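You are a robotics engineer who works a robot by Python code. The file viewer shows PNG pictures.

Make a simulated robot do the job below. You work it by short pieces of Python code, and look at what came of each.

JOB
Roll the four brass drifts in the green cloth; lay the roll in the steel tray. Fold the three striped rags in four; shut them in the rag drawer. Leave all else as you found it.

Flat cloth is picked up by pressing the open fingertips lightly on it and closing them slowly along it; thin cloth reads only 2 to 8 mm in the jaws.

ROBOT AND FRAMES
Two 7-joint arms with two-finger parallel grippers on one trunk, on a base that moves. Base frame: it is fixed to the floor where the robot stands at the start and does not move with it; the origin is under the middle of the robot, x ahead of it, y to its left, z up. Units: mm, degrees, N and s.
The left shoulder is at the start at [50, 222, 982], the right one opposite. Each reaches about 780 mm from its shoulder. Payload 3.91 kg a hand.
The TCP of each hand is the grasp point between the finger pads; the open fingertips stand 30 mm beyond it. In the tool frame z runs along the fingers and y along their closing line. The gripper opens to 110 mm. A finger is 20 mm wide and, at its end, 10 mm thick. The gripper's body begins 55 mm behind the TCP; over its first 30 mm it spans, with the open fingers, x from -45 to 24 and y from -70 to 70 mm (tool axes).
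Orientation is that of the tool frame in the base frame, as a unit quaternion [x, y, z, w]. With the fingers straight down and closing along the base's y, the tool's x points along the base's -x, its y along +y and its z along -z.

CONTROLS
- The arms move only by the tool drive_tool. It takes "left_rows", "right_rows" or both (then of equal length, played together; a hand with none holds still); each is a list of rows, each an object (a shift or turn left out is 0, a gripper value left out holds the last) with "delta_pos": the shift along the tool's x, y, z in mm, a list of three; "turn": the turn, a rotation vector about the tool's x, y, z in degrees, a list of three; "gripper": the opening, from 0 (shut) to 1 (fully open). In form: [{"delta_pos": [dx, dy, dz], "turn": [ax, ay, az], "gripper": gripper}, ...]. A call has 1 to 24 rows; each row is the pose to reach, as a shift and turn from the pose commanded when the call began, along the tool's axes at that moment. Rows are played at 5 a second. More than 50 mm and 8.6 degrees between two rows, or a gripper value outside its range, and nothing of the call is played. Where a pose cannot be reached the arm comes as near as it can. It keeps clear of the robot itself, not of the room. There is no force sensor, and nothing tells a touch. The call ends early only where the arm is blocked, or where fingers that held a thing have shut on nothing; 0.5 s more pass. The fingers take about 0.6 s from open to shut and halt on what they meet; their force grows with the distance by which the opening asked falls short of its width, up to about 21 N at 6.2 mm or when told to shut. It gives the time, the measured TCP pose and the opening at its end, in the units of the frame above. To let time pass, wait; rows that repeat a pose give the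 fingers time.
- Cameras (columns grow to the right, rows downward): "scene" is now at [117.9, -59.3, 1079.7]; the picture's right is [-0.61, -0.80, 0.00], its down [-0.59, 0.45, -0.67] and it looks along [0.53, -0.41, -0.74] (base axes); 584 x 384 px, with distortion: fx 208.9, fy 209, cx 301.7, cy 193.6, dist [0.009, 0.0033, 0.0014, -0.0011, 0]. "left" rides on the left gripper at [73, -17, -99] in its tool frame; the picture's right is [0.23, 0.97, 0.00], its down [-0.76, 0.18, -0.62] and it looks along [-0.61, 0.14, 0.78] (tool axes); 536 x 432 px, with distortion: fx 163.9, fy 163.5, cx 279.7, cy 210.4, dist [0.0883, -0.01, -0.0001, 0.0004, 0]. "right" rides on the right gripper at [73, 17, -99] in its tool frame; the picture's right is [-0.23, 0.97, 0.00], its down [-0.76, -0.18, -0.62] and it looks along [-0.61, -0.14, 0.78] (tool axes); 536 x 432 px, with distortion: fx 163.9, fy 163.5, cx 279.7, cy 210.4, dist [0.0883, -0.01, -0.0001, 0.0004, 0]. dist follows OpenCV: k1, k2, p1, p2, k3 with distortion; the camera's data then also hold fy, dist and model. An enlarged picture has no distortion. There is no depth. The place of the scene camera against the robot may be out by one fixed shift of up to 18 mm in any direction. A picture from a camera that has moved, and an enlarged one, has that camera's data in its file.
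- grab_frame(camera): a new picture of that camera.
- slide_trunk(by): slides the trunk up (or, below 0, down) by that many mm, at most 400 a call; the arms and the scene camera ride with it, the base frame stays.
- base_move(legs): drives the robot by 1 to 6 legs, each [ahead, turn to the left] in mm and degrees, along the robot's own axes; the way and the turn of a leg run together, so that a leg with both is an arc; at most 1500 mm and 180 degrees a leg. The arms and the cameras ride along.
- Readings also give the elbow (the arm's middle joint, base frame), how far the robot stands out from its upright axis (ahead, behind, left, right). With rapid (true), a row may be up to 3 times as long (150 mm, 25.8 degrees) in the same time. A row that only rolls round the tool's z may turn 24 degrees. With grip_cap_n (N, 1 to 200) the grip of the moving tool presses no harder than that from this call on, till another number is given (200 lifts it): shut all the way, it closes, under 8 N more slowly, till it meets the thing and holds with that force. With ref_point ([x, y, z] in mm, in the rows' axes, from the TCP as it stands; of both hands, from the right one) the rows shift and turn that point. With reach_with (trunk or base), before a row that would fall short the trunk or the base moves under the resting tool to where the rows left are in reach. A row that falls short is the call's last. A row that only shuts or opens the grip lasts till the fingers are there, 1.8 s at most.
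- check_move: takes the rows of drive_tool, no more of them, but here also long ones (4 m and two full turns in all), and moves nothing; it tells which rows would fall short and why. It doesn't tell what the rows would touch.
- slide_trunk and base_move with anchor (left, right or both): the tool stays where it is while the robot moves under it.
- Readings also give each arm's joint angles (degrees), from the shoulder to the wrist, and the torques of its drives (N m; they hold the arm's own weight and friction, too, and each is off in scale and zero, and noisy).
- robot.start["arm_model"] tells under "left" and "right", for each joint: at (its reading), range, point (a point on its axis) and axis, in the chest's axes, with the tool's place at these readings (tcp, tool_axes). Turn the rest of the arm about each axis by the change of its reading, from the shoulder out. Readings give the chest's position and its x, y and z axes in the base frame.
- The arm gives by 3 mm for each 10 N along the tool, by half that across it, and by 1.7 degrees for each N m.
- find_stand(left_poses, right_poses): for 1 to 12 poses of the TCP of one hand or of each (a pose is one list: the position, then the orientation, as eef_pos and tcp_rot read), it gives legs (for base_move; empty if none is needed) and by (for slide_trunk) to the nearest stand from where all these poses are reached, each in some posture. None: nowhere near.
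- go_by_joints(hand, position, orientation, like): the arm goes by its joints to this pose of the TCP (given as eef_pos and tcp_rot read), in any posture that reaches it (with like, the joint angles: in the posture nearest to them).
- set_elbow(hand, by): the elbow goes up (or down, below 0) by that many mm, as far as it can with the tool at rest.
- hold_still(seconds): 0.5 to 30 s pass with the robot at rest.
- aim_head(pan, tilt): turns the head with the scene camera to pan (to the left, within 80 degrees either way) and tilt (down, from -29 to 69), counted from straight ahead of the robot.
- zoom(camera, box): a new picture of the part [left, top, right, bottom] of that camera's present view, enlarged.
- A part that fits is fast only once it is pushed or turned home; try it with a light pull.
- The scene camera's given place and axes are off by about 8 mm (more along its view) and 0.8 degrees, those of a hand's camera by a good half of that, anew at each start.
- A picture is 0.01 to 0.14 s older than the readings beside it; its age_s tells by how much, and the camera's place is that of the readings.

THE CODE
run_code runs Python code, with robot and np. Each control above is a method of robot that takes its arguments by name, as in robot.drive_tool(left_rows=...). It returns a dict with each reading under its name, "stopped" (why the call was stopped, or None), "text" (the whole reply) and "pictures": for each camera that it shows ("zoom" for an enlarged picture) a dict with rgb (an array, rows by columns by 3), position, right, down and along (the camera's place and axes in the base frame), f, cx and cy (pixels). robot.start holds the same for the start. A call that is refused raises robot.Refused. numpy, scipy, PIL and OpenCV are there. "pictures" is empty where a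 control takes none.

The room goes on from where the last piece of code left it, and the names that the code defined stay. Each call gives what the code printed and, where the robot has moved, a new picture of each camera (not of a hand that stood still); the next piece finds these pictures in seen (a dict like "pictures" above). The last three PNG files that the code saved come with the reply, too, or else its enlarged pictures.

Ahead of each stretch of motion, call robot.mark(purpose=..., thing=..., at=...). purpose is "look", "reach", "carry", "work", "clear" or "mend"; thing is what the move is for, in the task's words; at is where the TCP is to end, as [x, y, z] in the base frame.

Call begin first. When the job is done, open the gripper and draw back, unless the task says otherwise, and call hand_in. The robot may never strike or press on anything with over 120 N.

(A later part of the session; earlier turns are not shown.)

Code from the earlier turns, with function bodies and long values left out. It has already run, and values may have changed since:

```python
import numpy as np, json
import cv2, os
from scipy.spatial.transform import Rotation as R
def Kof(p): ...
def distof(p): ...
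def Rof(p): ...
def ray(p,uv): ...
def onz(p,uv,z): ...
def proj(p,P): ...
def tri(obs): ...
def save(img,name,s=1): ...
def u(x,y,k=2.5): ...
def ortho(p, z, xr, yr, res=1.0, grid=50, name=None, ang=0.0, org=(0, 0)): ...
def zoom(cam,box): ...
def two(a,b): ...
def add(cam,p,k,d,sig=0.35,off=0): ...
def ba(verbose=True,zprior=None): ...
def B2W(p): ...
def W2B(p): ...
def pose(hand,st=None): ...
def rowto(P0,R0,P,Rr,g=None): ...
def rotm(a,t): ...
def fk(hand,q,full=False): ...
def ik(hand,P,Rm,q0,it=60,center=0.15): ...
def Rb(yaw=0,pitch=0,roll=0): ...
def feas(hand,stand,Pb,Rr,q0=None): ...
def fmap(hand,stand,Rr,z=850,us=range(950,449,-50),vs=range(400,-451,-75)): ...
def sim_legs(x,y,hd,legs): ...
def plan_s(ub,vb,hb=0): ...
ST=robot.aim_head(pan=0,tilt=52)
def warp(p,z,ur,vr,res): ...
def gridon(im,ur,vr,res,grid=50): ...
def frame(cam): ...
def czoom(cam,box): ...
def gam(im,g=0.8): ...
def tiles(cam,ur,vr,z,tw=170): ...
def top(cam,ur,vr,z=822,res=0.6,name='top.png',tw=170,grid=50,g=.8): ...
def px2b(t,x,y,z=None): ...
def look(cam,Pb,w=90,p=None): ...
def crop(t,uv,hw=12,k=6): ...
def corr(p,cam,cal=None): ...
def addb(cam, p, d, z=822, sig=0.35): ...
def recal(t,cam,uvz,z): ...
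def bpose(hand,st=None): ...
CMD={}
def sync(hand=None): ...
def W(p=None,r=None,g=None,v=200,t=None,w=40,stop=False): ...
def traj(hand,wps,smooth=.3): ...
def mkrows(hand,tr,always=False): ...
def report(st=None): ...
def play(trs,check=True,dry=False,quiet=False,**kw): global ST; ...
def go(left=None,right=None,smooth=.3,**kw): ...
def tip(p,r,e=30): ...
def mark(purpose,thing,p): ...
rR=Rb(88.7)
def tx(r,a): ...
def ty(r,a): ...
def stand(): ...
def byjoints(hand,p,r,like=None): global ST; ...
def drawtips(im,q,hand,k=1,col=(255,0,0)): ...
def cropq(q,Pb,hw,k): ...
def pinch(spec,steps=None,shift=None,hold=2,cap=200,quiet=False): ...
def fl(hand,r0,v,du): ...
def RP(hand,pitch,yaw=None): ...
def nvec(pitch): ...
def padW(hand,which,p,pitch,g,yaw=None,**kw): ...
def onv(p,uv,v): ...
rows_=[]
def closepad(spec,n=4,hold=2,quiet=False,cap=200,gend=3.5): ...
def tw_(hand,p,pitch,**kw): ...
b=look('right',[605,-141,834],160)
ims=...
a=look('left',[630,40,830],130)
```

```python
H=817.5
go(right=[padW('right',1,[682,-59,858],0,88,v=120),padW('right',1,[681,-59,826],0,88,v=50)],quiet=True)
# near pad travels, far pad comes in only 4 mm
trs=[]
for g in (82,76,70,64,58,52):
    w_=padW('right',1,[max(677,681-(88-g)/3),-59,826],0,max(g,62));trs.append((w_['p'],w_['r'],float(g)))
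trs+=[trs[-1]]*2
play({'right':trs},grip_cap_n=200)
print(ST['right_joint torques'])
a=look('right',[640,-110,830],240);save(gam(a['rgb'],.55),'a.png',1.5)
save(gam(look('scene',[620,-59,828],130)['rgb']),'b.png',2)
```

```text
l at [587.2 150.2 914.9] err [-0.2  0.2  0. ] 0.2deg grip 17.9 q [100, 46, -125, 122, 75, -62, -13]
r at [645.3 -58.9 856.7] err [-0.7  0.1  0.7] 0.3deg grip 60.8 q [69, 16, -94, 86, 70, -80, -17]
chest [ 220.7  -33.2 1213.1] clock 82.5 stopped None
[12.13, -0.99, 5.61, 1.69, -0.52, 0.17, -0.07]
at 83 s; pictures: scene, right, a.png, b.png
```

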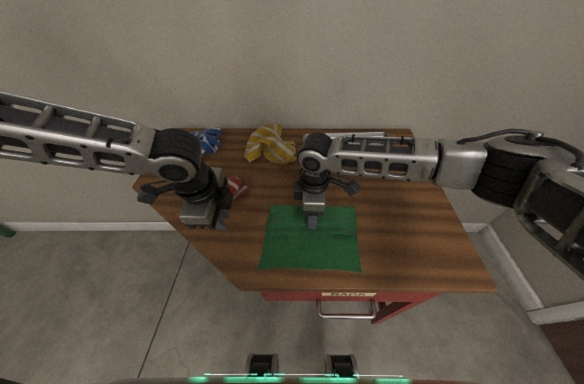

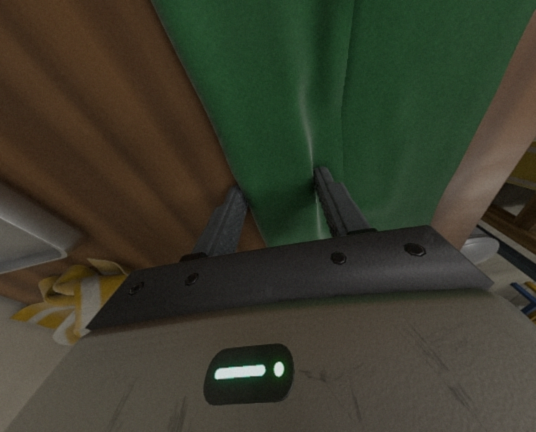

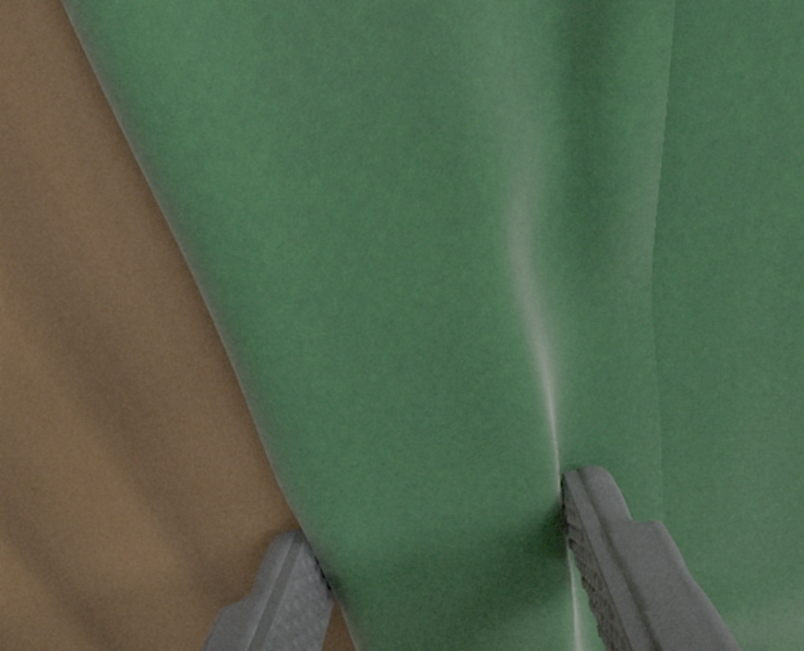

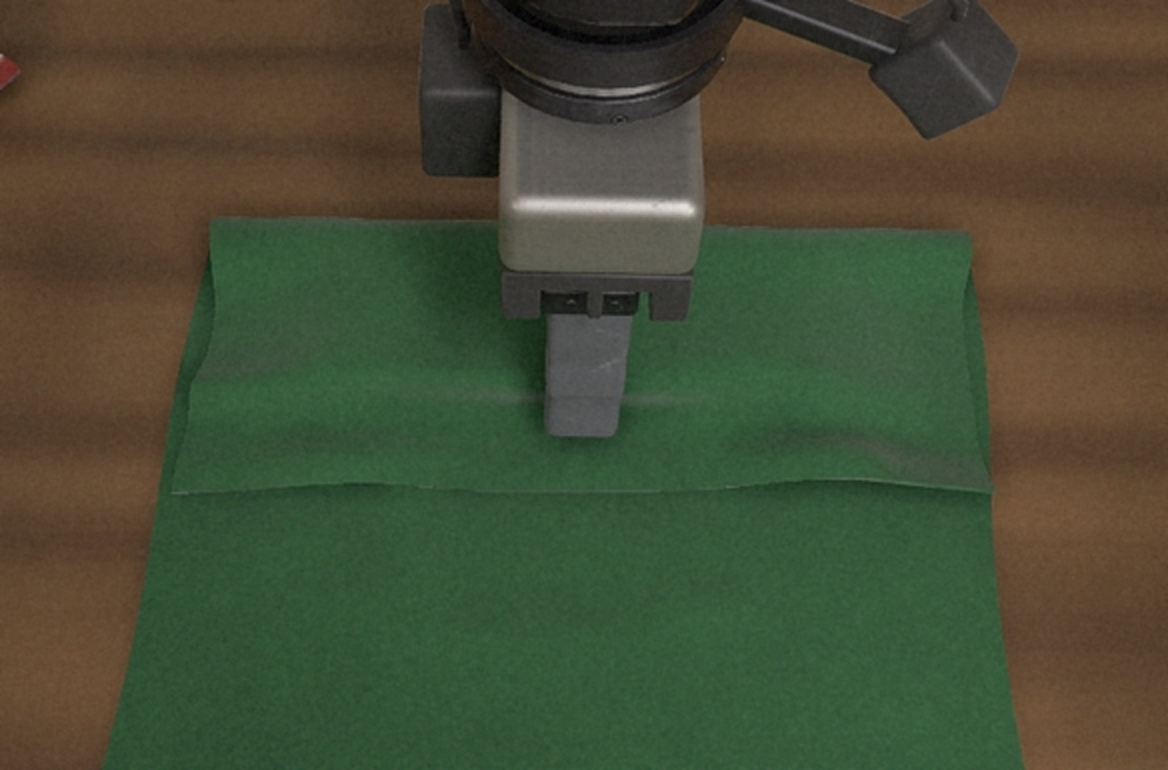

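```python
mark('work','roll the drifts in the green cloth',tip([640,-59,850],RP('right',60)))
def padG(hand,which,p,pitch,gw,g,**kw):
    w_=padW(hand,which,p,pitch,gw,**kw);w_['g']=g;return w_
go(right=[padG('right',-1,[616,-59,829.5],16,61,None,w=20)])
print(ST['right_joint torques'])
a=look('right',[640,-120,830],240);save(gam(a['rgb'],.55),'a.png',1.5)
save(gam(look('scene',[620,-59,828],130)['rgb']),'b.png',2)
```

```text
clock: 83.7
left_eef_pos: [606.0, -19.7, 914.8]
left_tcp_rot: [0.806, 0.591, 0.027, 0.034]
left_gripper_width: 17.9
left_joint angles: [99.7, 46.1, -124.9, 121.6, 75.1, -61.7, -13.0]
left_joint torques: [10.2, -0.46, 4.68, 0.58, -0.09, -0.02, 0.01]
left_elbow: [579.0, 240.0, 1239.0]
right_eef_pos: [595.9, -234.8, 867.4]
right_tcp_rot: [-0.584, 0.799, -0.11, 0.086]
right_gripper_width: 52.3
right_joint angles: [69.2, 19.8, -97.7, 100.6, 51.4, -78.4, -1.3]
right_joint torques: [10.65, -1.6, 5.27, 2.67, -0.28, -0.13, -0.09]
right_elbow: [422.0, -475.0, 1109.0]
right joints allow a turn about the tool's z of: [220.0, -190.0]
trunk travel left (down, up): [-455.0, 27.0]
robot x, y, heading: [200.7, -97.4, -16.1]
stands out: [460.0, 290.0, 500.0, 360.0]
chest position: [203.0, -93.5, 1213.1]
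chest axes: [[0.9598, -0.2807, 0.0], [0.2807, 0.9598, 0.0], [0.0, 0.0, 1.0]]
head pan, tilt: [0.1, 52.0]
stopped in row 4 (right hand): the held thing left the tool; the commanded pose is now the measured one
l at [587.4 150.2 914.8] err [ 0.   0.2 -0.1] 0.1deg grip 17.9 q [100, 46, -125, 122, 75, -62, -13]
r at [637.7 -59.2 867.4] err [ 0.7 -0.2  0.7] 0.2deg grip 52.3 q [69, 20, -98, 101, 51, -78, -1]
chest [ 221.   -33.2 1213.1] clock 83.7 stopped stopped in row 4 (right hand): the held thing left the tool; the commanded pose is now the measured one
Traceback (most recent call last):
  File "code45", line 5, in <module>
    go(right=[padG('right',-1,[616,-59,829.5],16,61,None,w=20)])
    ~~^^^^^^^^^^^^^^^^^^^^^^^^^^^^^^^^^^^^^^^^^^^^^^^^^^^^^^^^^^
  File "code18", line 80, in go
    return play(trs,**kw)
  File "code18", line 73, in play
    print(ST['text']);report();raise RuntimeError('stopped')
                               ^^^^^^^^^^^^^^^^^^^^^^^^^^^^^
RuntimeError: stopped
at 84 s; pictures: scene, right
```

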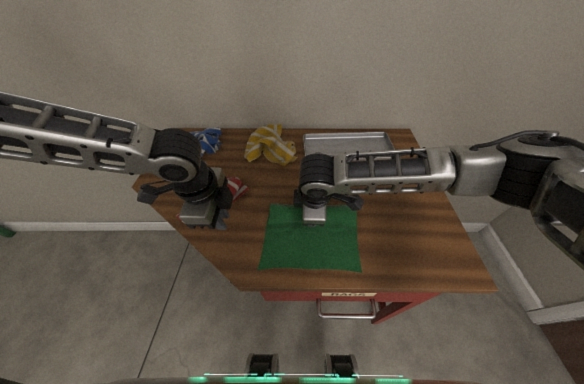

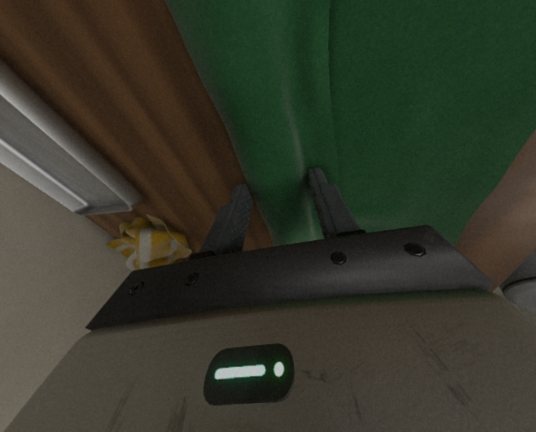

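```python
sync('right');CMD['right'][2]=52.
print(ST['right_joint torques'])
a=look('right',[640,-120,830],240);save(gam(a['rgb'],.55),'a.png',1.5)
a=look('right',[640,-70,830],120);save(gam(a['rgb'],.55),'c.png',1.5)
b=look('scene',[620,-59,828],130);save(gam(b['rgb']),'b.png',2)
```

```text
[10.65, -1.6, 5.27, 2.67, -0.28, -0.13, -0.09]
at 84 s; pictures: a.png, c.png, b.png
```

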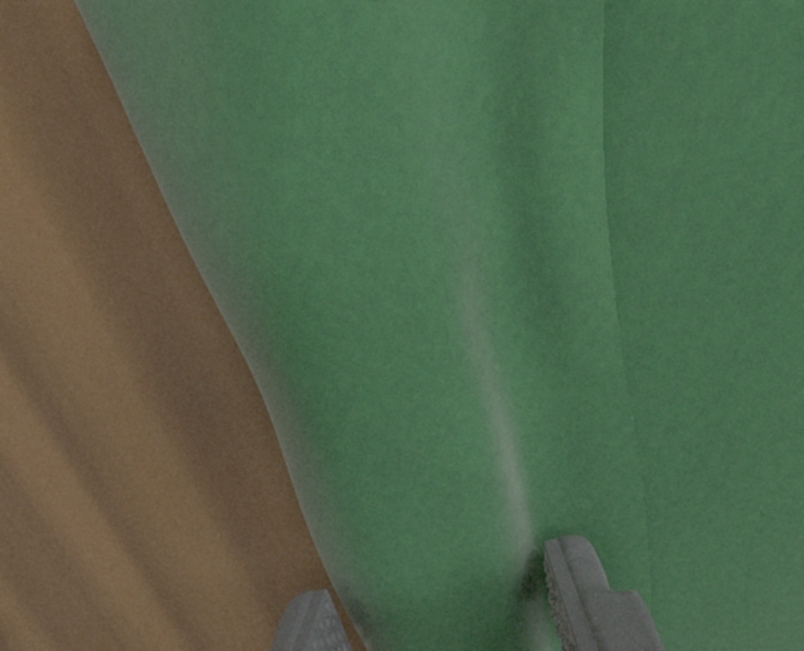

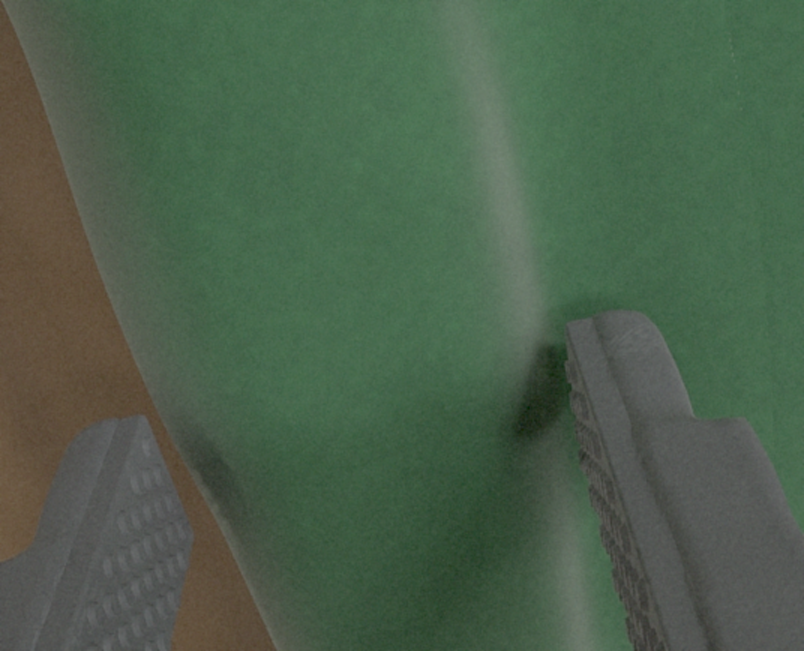

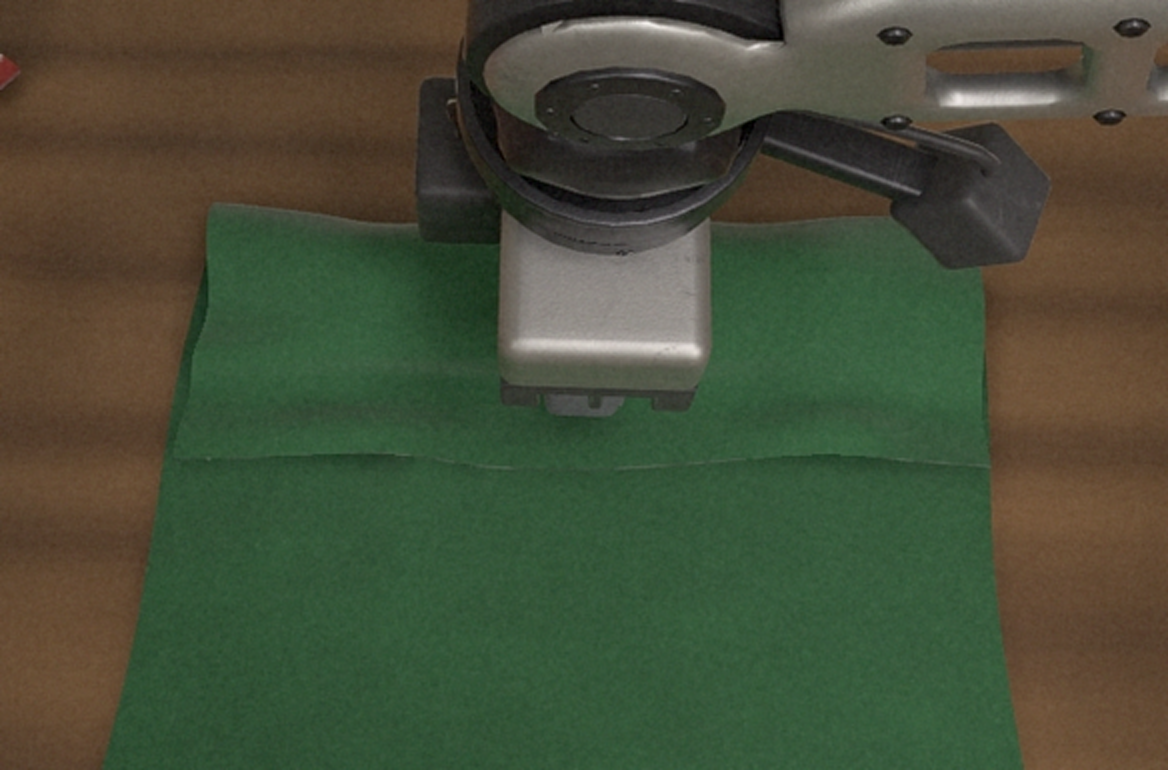

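```python
ims=[top(c,(570,700),(-200,80),z=835,res=.25,name=None,tw=110 if c=='scene' else 150,grid=20,g=.6) for c in ('scene','right','left')]
def enh(t,lo=1,hi=99.5):
    g=t['raw'][...,1].astype(float);m=(t['raw'][...,1].astype(int)>t['raw'][...,0].astype(int)+6)
    g=cv2.GaussianBlur(t['raw'].astype(np.float32).sum(2),(0,0),1.5)
    a,b=np.percentile(g[m],[lo,hi]);e=np.clip((g-a)/(b-a),0,1)*255
    return gridon(np.dstack([e]*3).astype(np.uint8),t['ur'],t['vr'],t['res'],20)
save(np.vstack([enh(t) for t in ims]),'c.png')
for c in ('scene','right','left'): print(c,W2B(frame(c)['position']))
```

```text
scene [ 337.8  -33.1 1307.2]
right [ 592.2 -128.2  953.7]
left [ 564.2  221.6 1009.6]
at 84 s; pictures: c.png
```

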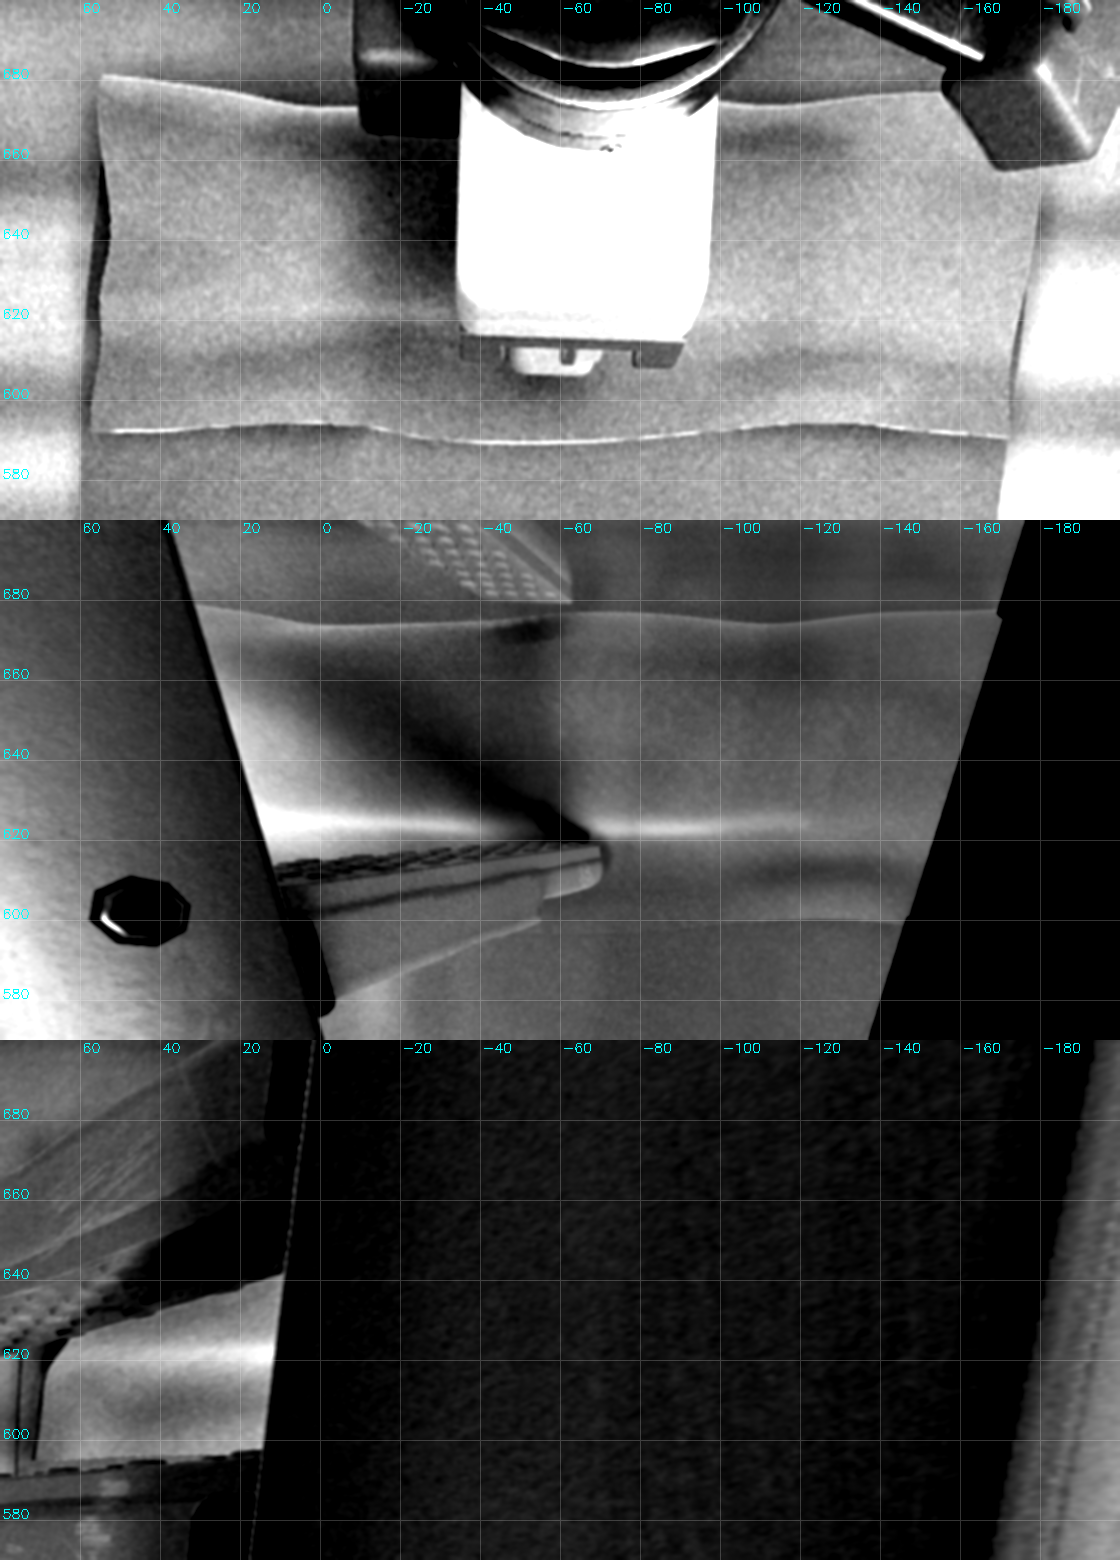

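```python
rV=Rb(-90,0,-42)
mark('look','end of the roll',[605,135,900])
go(left=[W([605,135,900],rV,110,v=100)])
def side(Pb=(640,-20,835),w=110,g=.55,name='a.png',k=2):
    a=look('left',Pb,w);im=np.rot90(gam(a['rgb'],g),2)
    if name: save(im,name,k)
    return a,im
a,_=side()
```

```text
l at [605.4 135.9 900.5] err [0.4 0.9 0.5] 0.3deg grip 110.0 q [78, 62, -110, 107, 120, -38, -71]
r at [637.7 -59.3 867.3] err [-0.1 -0.  -0.1] 0.1deg grip 52.3 q [69, 20, -98, 101, 51, -78, -1]
chest [ 221.   -33.2 1213.1] clock 85.9 stopped None
at 86 s; pictures: scene, left, a.png
```

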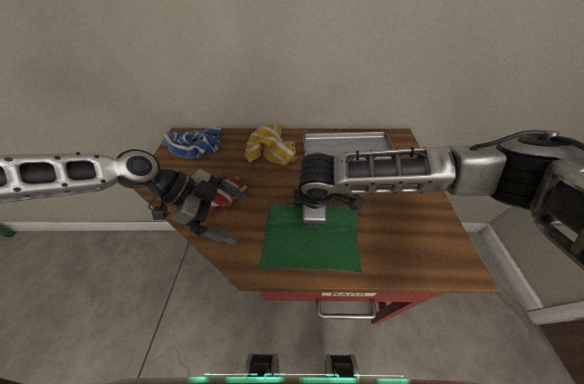

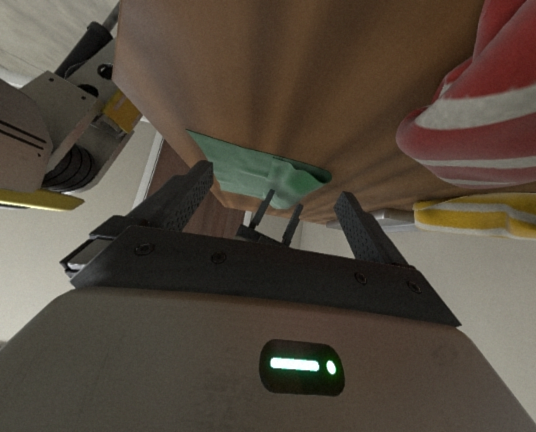

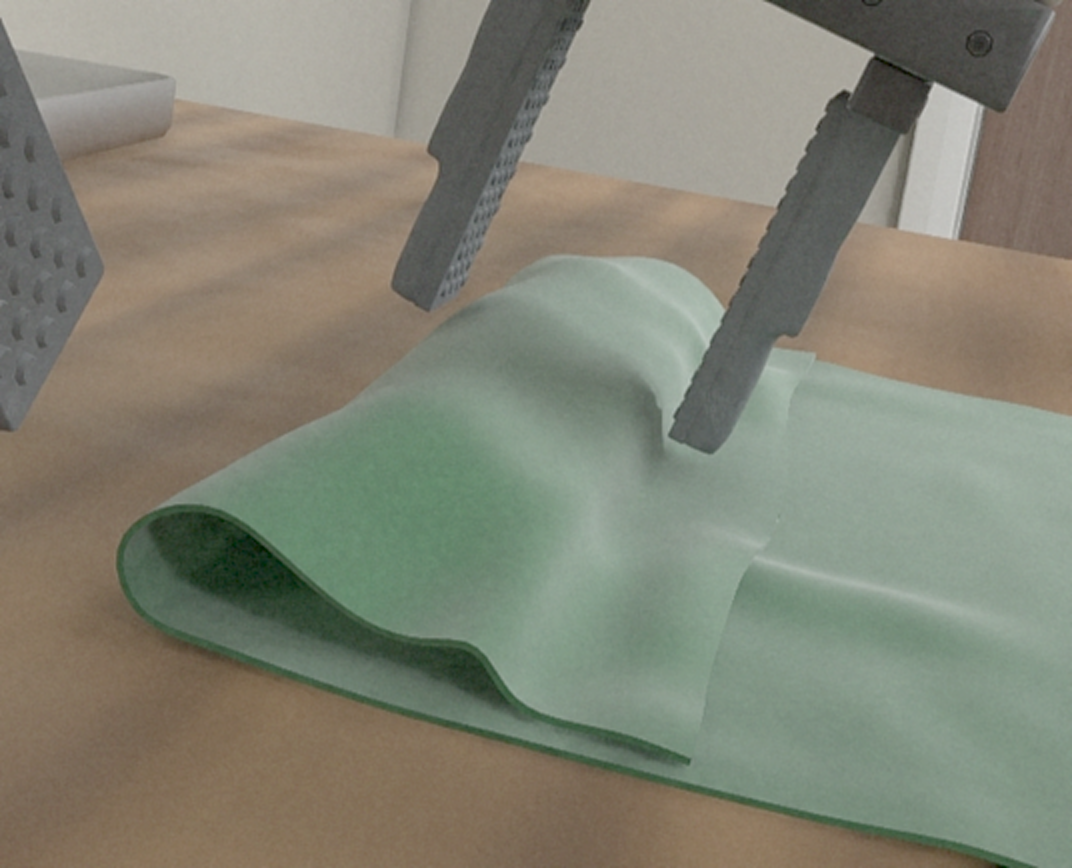

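```python
def sect(p,v,ur,zr,res=.15,g=.55,grid=10):
    us=np.arange(ur[1],ur[0],-res);zs=np.arange(zr[1],zr[0],-res);Z,U=np.meshgrid(zs,us,indexing='ij')
    uv=proj(p,B2W(np.c_[U.ravel(),np.full(U.size,v),Z.ravel()]))
    im=cv2.remap(np.ascontiguousarray(p['rgb']),uv[:,0].reshape(U.shape).astype(np.float32),uv[:,1].reshape(U.shape).astype(np.float32),cv2.INTER_CUBIC)
    return gridon(gam(im,g),zr,ur,res,grid)
a=look('left',(640,-59,835),75)
save(sect(a,-59,(580,720),(800,880),.12),'a.png');print(W2B(a['position']))
```

```text
[588.4 253.2 924.4]
at 86 s; pictures: a.png
```

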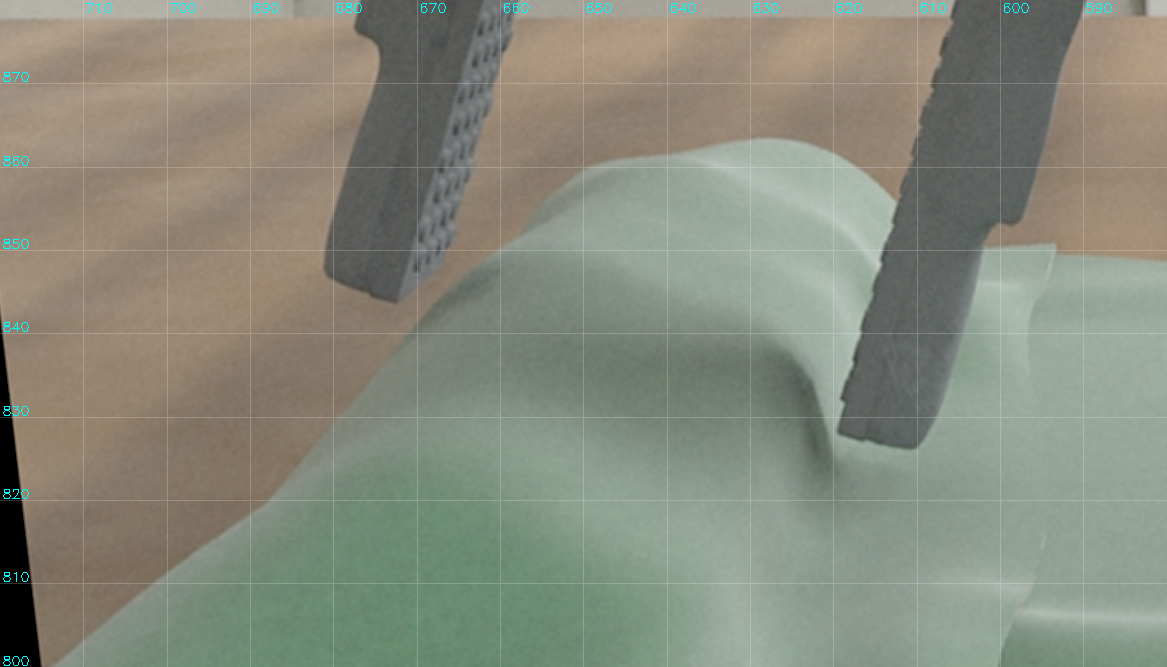

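```python
mark('mend','drifts in the green cloth',tip([645,-59,822],RP('right',-5)))
go(right=[padW('right',-1,[611,-59,831],5,72,t=.5),padW('right',-1,[610,-59,825.5],-5,72,v=30)],quiet=True)
trs=[]
for g in (66,60,54,48,42):
    w_=padW('right',-1,[min(619,610+(72-g)/2),-59,825],-5,max(g,46));trs.append((w_['p'],w_['r'],float(g)))
trs=trs[:2]
play({'right':trs+[(trs[-1][0],trs[-1][1],0.)]},grip_cap_n=14)
print(ST['right_joint torques'])
a=look('left',(640,-59,835),75)
save(sect(a,-59,(580,720),(800,880),.12),'b.png');side();
```

```text
l at [605.3 135.8 900.5] err [0.3 0.8 0.5] 0.3deg grip 110.0 q [78, 62, -110, 107, 120, -38, -71]
r at [648.3 -59.  852.7] err [-0.2  0.   0.4] 0.3deg grip 44.5 q [68, 15, -92, 81, 74, -81, -21]
chest [ 220.9  -33.2 1213.1] clock 89.5 stopped None
[10.92, -1.41, 4.6, 2.17, -0.03, 0.07, -0.05]
at 90 s; pictures: scene, right, b.png, a.png
```

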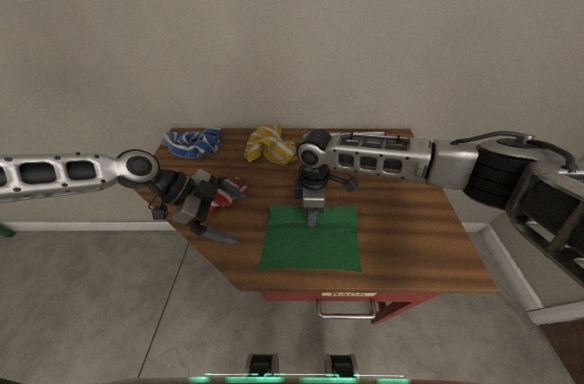

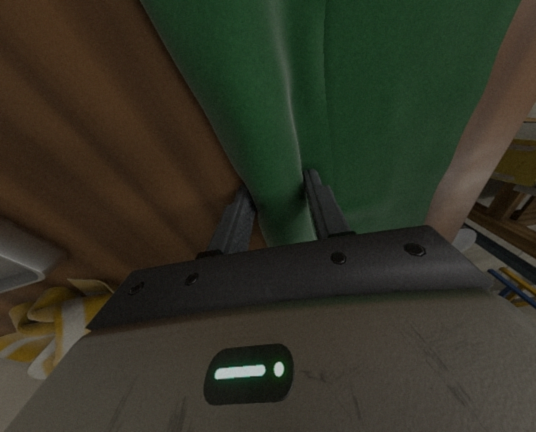

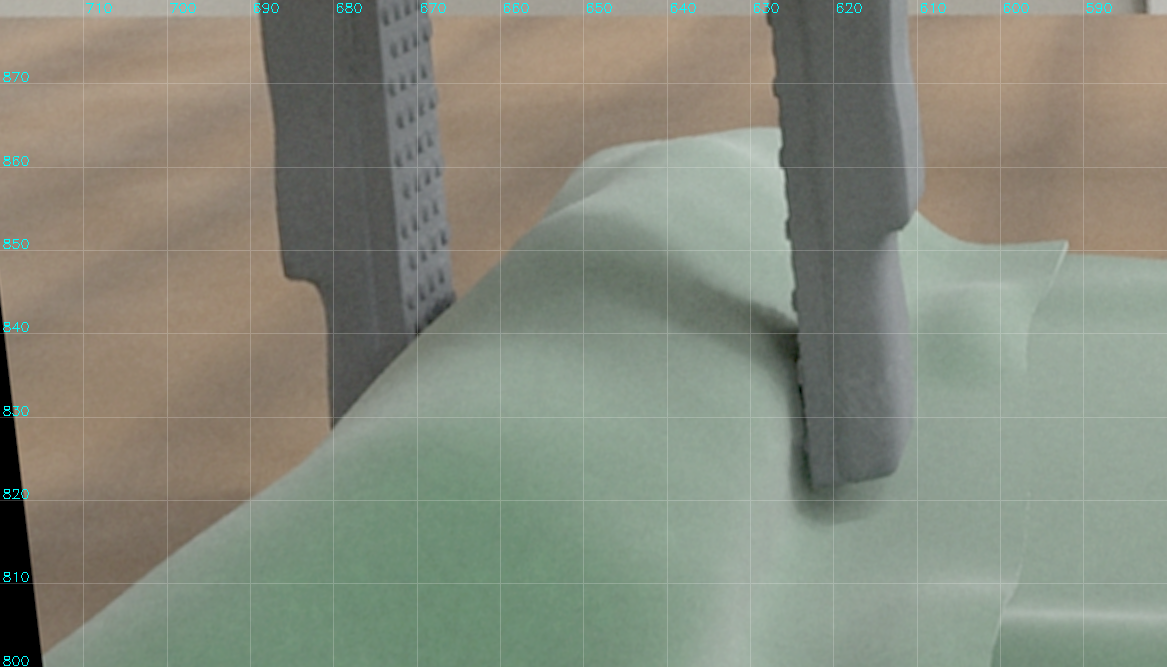

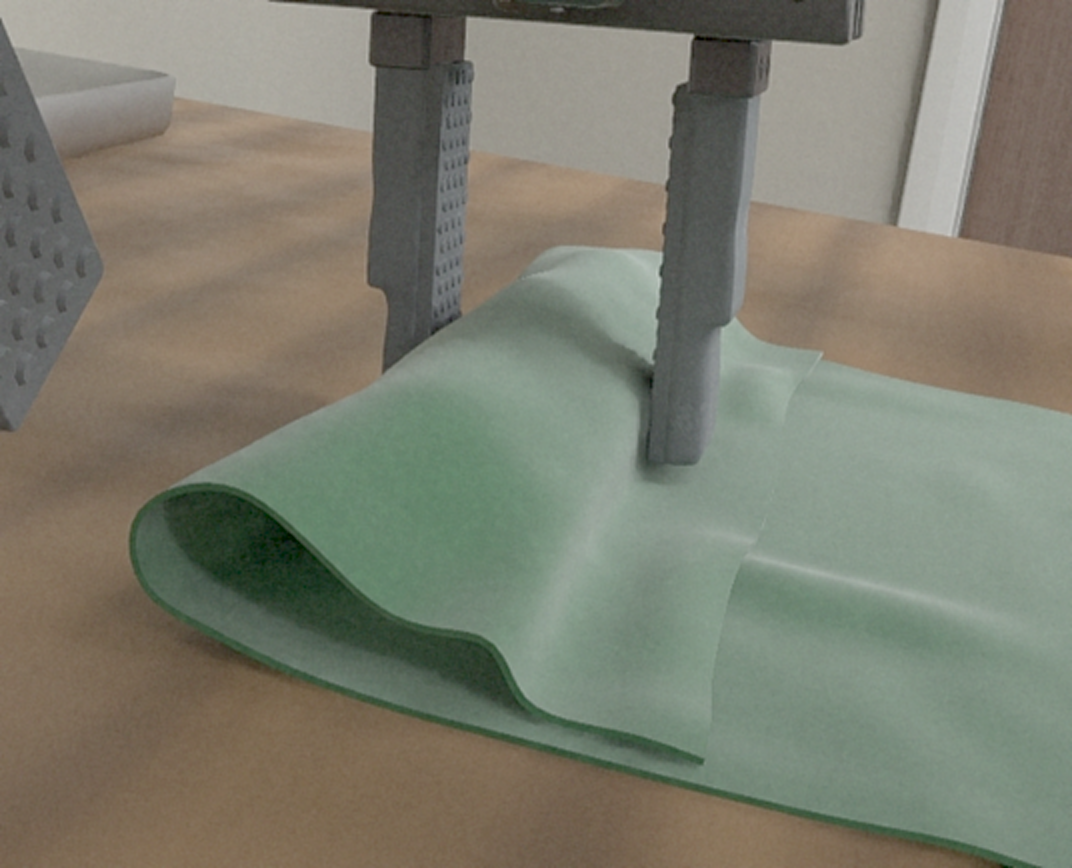

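```python
mark('work','roll the drifts in the green cloth',tip([640,-59,850],RP('right',60)))
go(right=[padG('right',-1,[622,-59,833],30,44.5,None,w=20)])
print(ST['right_joint torques'])
a=look('left',(640,-59,835),75)
save(sect(a,-59,(580,720),(800,880),.12),'b.png');side();
```

```text
l at [605.2 135.8 900.6] err [0.2 0.8 0.6] 0.3deg grip 110.0 q [78, 62, -110, 107, 120, -38, -71]
r at [626.1 -59.  869.7] err [-0.2  0.  -0.4] 0.3deg grip 19.5 q [68, 20, -104, 109, 33, -82, 11]
chest [ 220.9  -33.2 1212.8] clock 92.0 stopped None
[10.91, -0.97, 5.71, 2.55, -0.49, -0.07, -0.15]
at 92 s; pictures: scene, right, b.png, a.png
```

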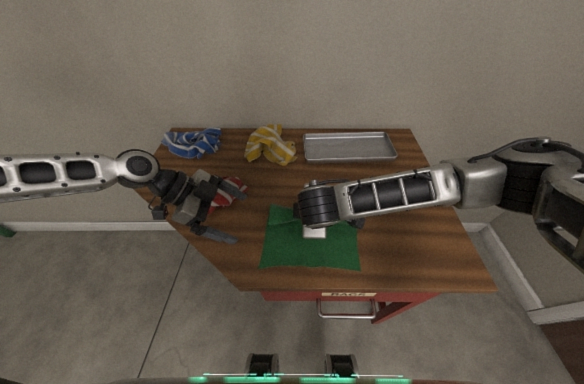

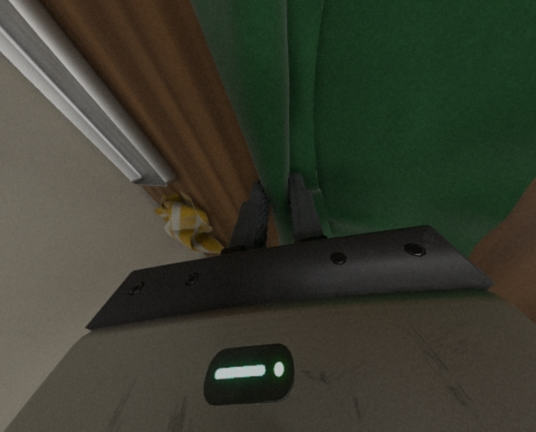

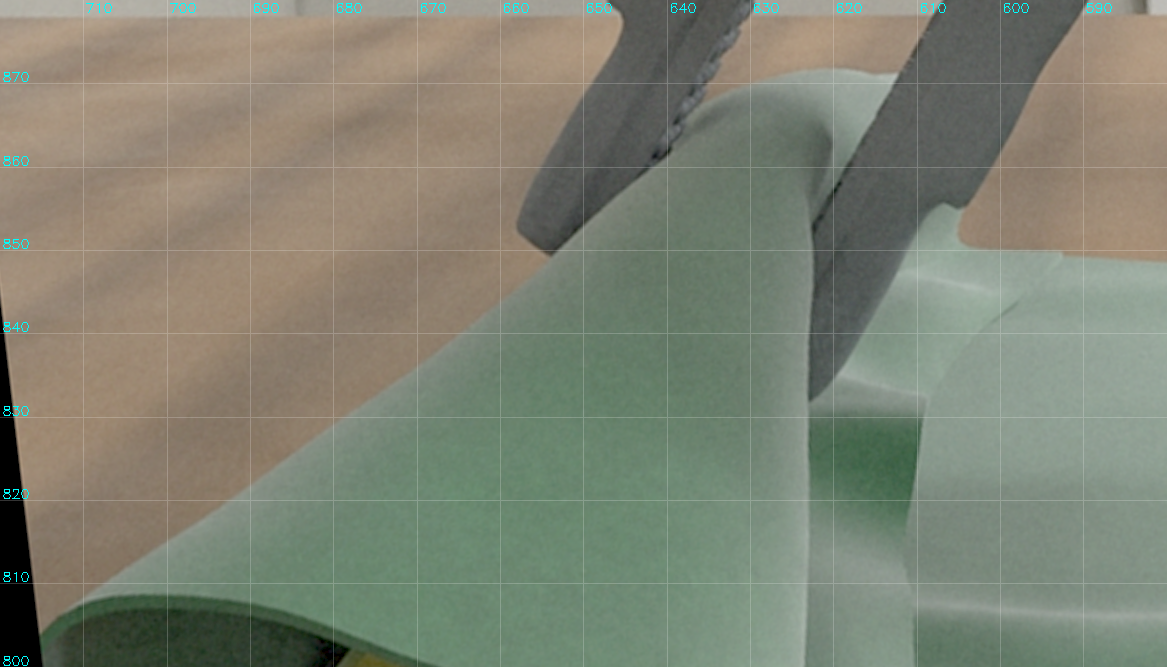

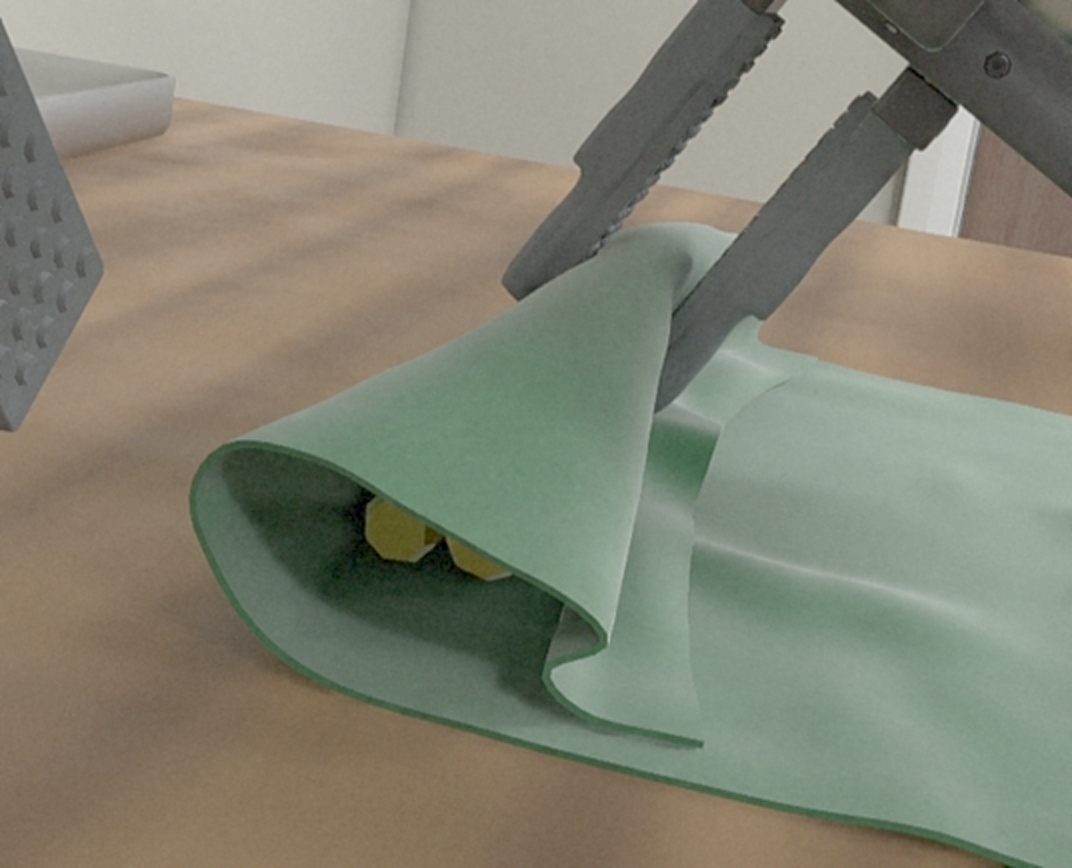

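```python
a=look('left',(645,30,830),90)
save(np.vstack([sect(a,18,(570,720),(790,880),.14),sect(a,58,(570,720),(800,870),.14)]),'b.png')
ims=[top(c,(490,700),(-200,80),z=822,res=.35,name=None,tw=110 if c=='scene' else 170,grid=20,g=.6) for c in ('scene','right')]
save(np.hstack([t['im'] for t in ims]),'c.png')
for c in ('scene','right','left'): print(c,W2B(frame(c)['position']))
```

```text
scene [ 337.7  -33.2 1306.9]
right [ 561.  -128.1  942.6]
left [588.2 253.  924.6]
at 92 s; pictures: b.png, c.png
```

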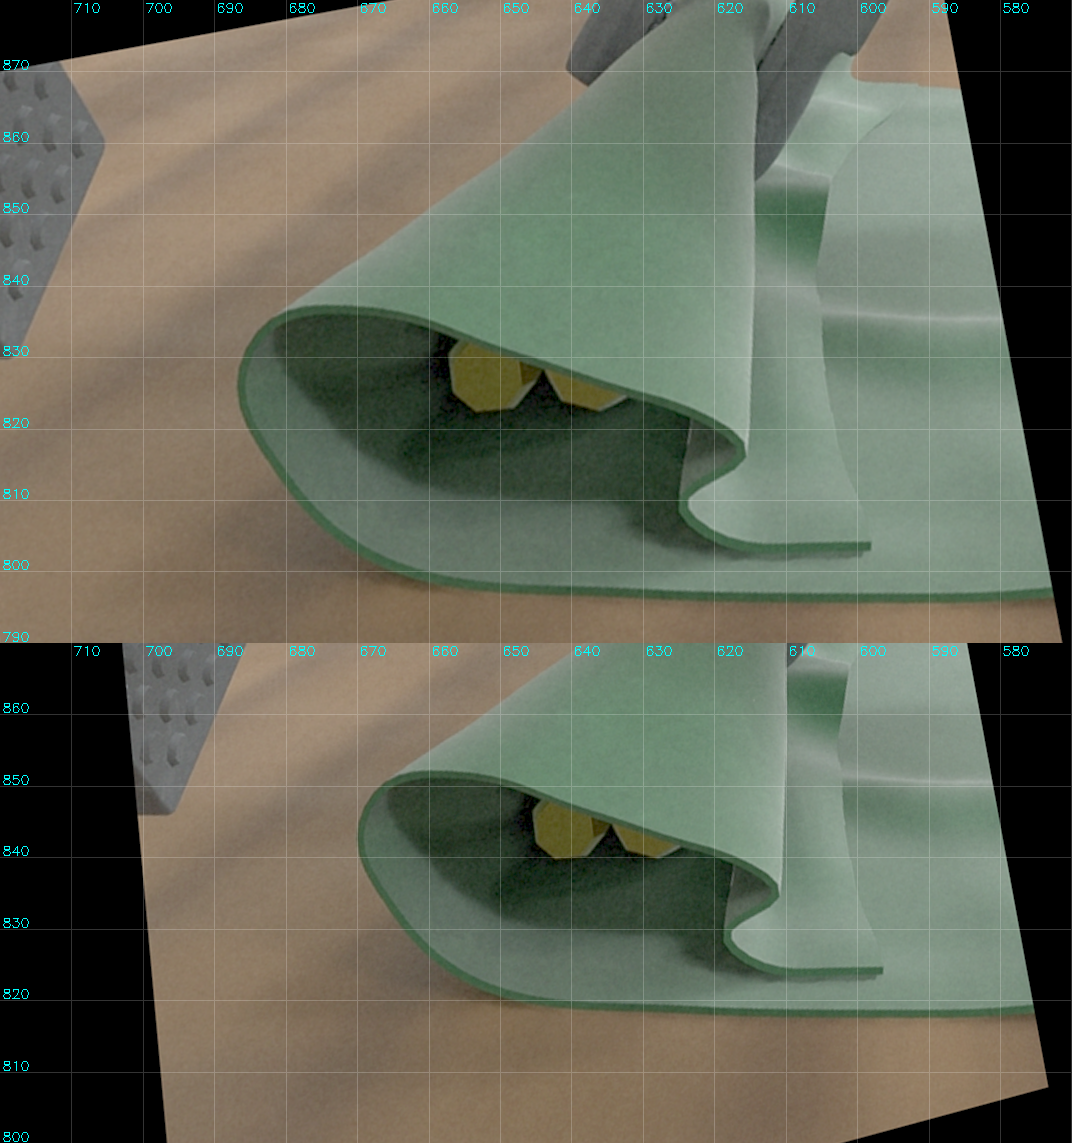

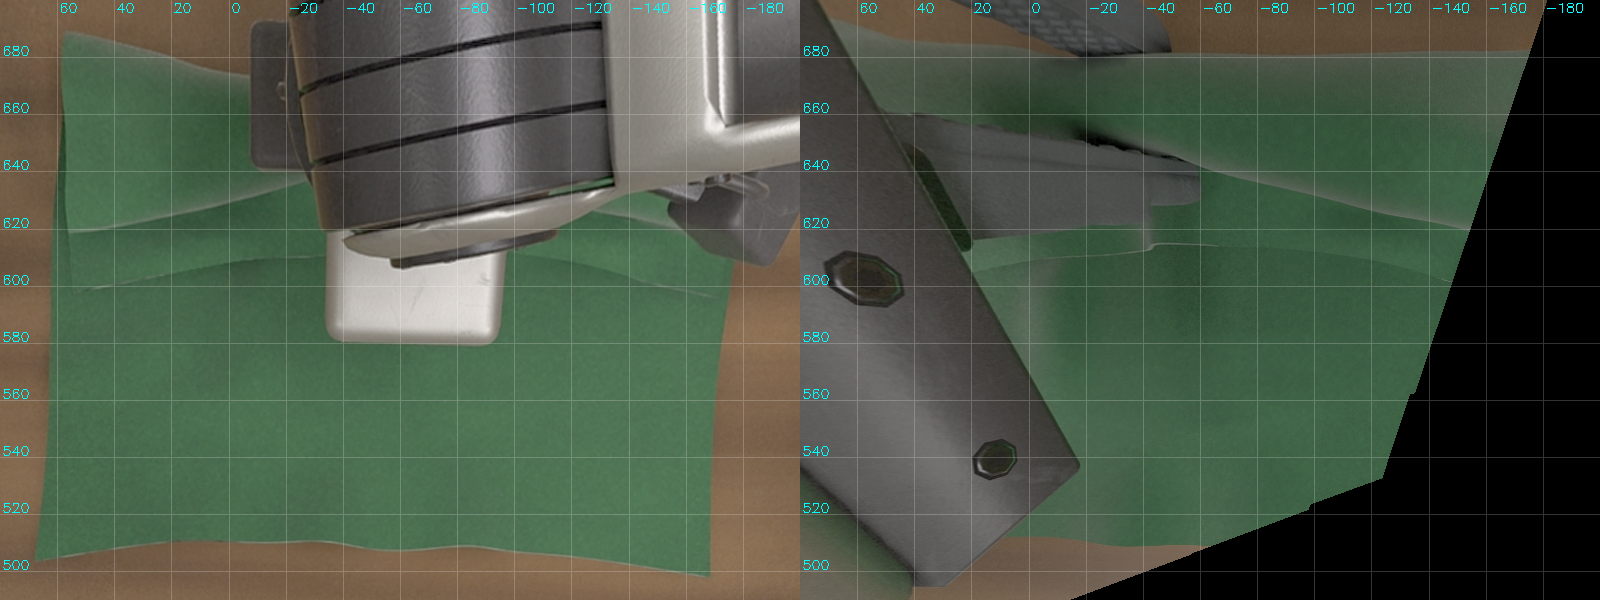

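```python
CMD['right'][2]=19.5
mark('mend','drifts in the green cloth',tip([660,-59,841],RP('right',0)))
go(right=[padW('right',-1,[634,-59,840],24,26,t=.4),padW('right',-1,[636,-59,841],5,56,t=.8)],grip_cap_n=14)
a=look('left',(645,0,830),100)
save(np.vstack([sect(a,-59,(570,720),(800,880),.14),sect(a,58,(570,720),(800,870),.14)]),'b.png');side();
```

```text
l at [605.3 135.8 900.4] err [0.3 0.8 0.4] 0.3deg grip 110.0 q [78, 62, -110, 107, 120, -38, -71]
r at [660.9 -58.6 873.3] err [-0.4  0.4 -0. ] 0.2deg grip 56.9 q [71, 17, -94, 88, 68, -78, -14]
chest [ 221.   -33.2 1213.1] clock 94.4 stopped None
at 95 s; pictures: scene, right, b.png, a.png
```

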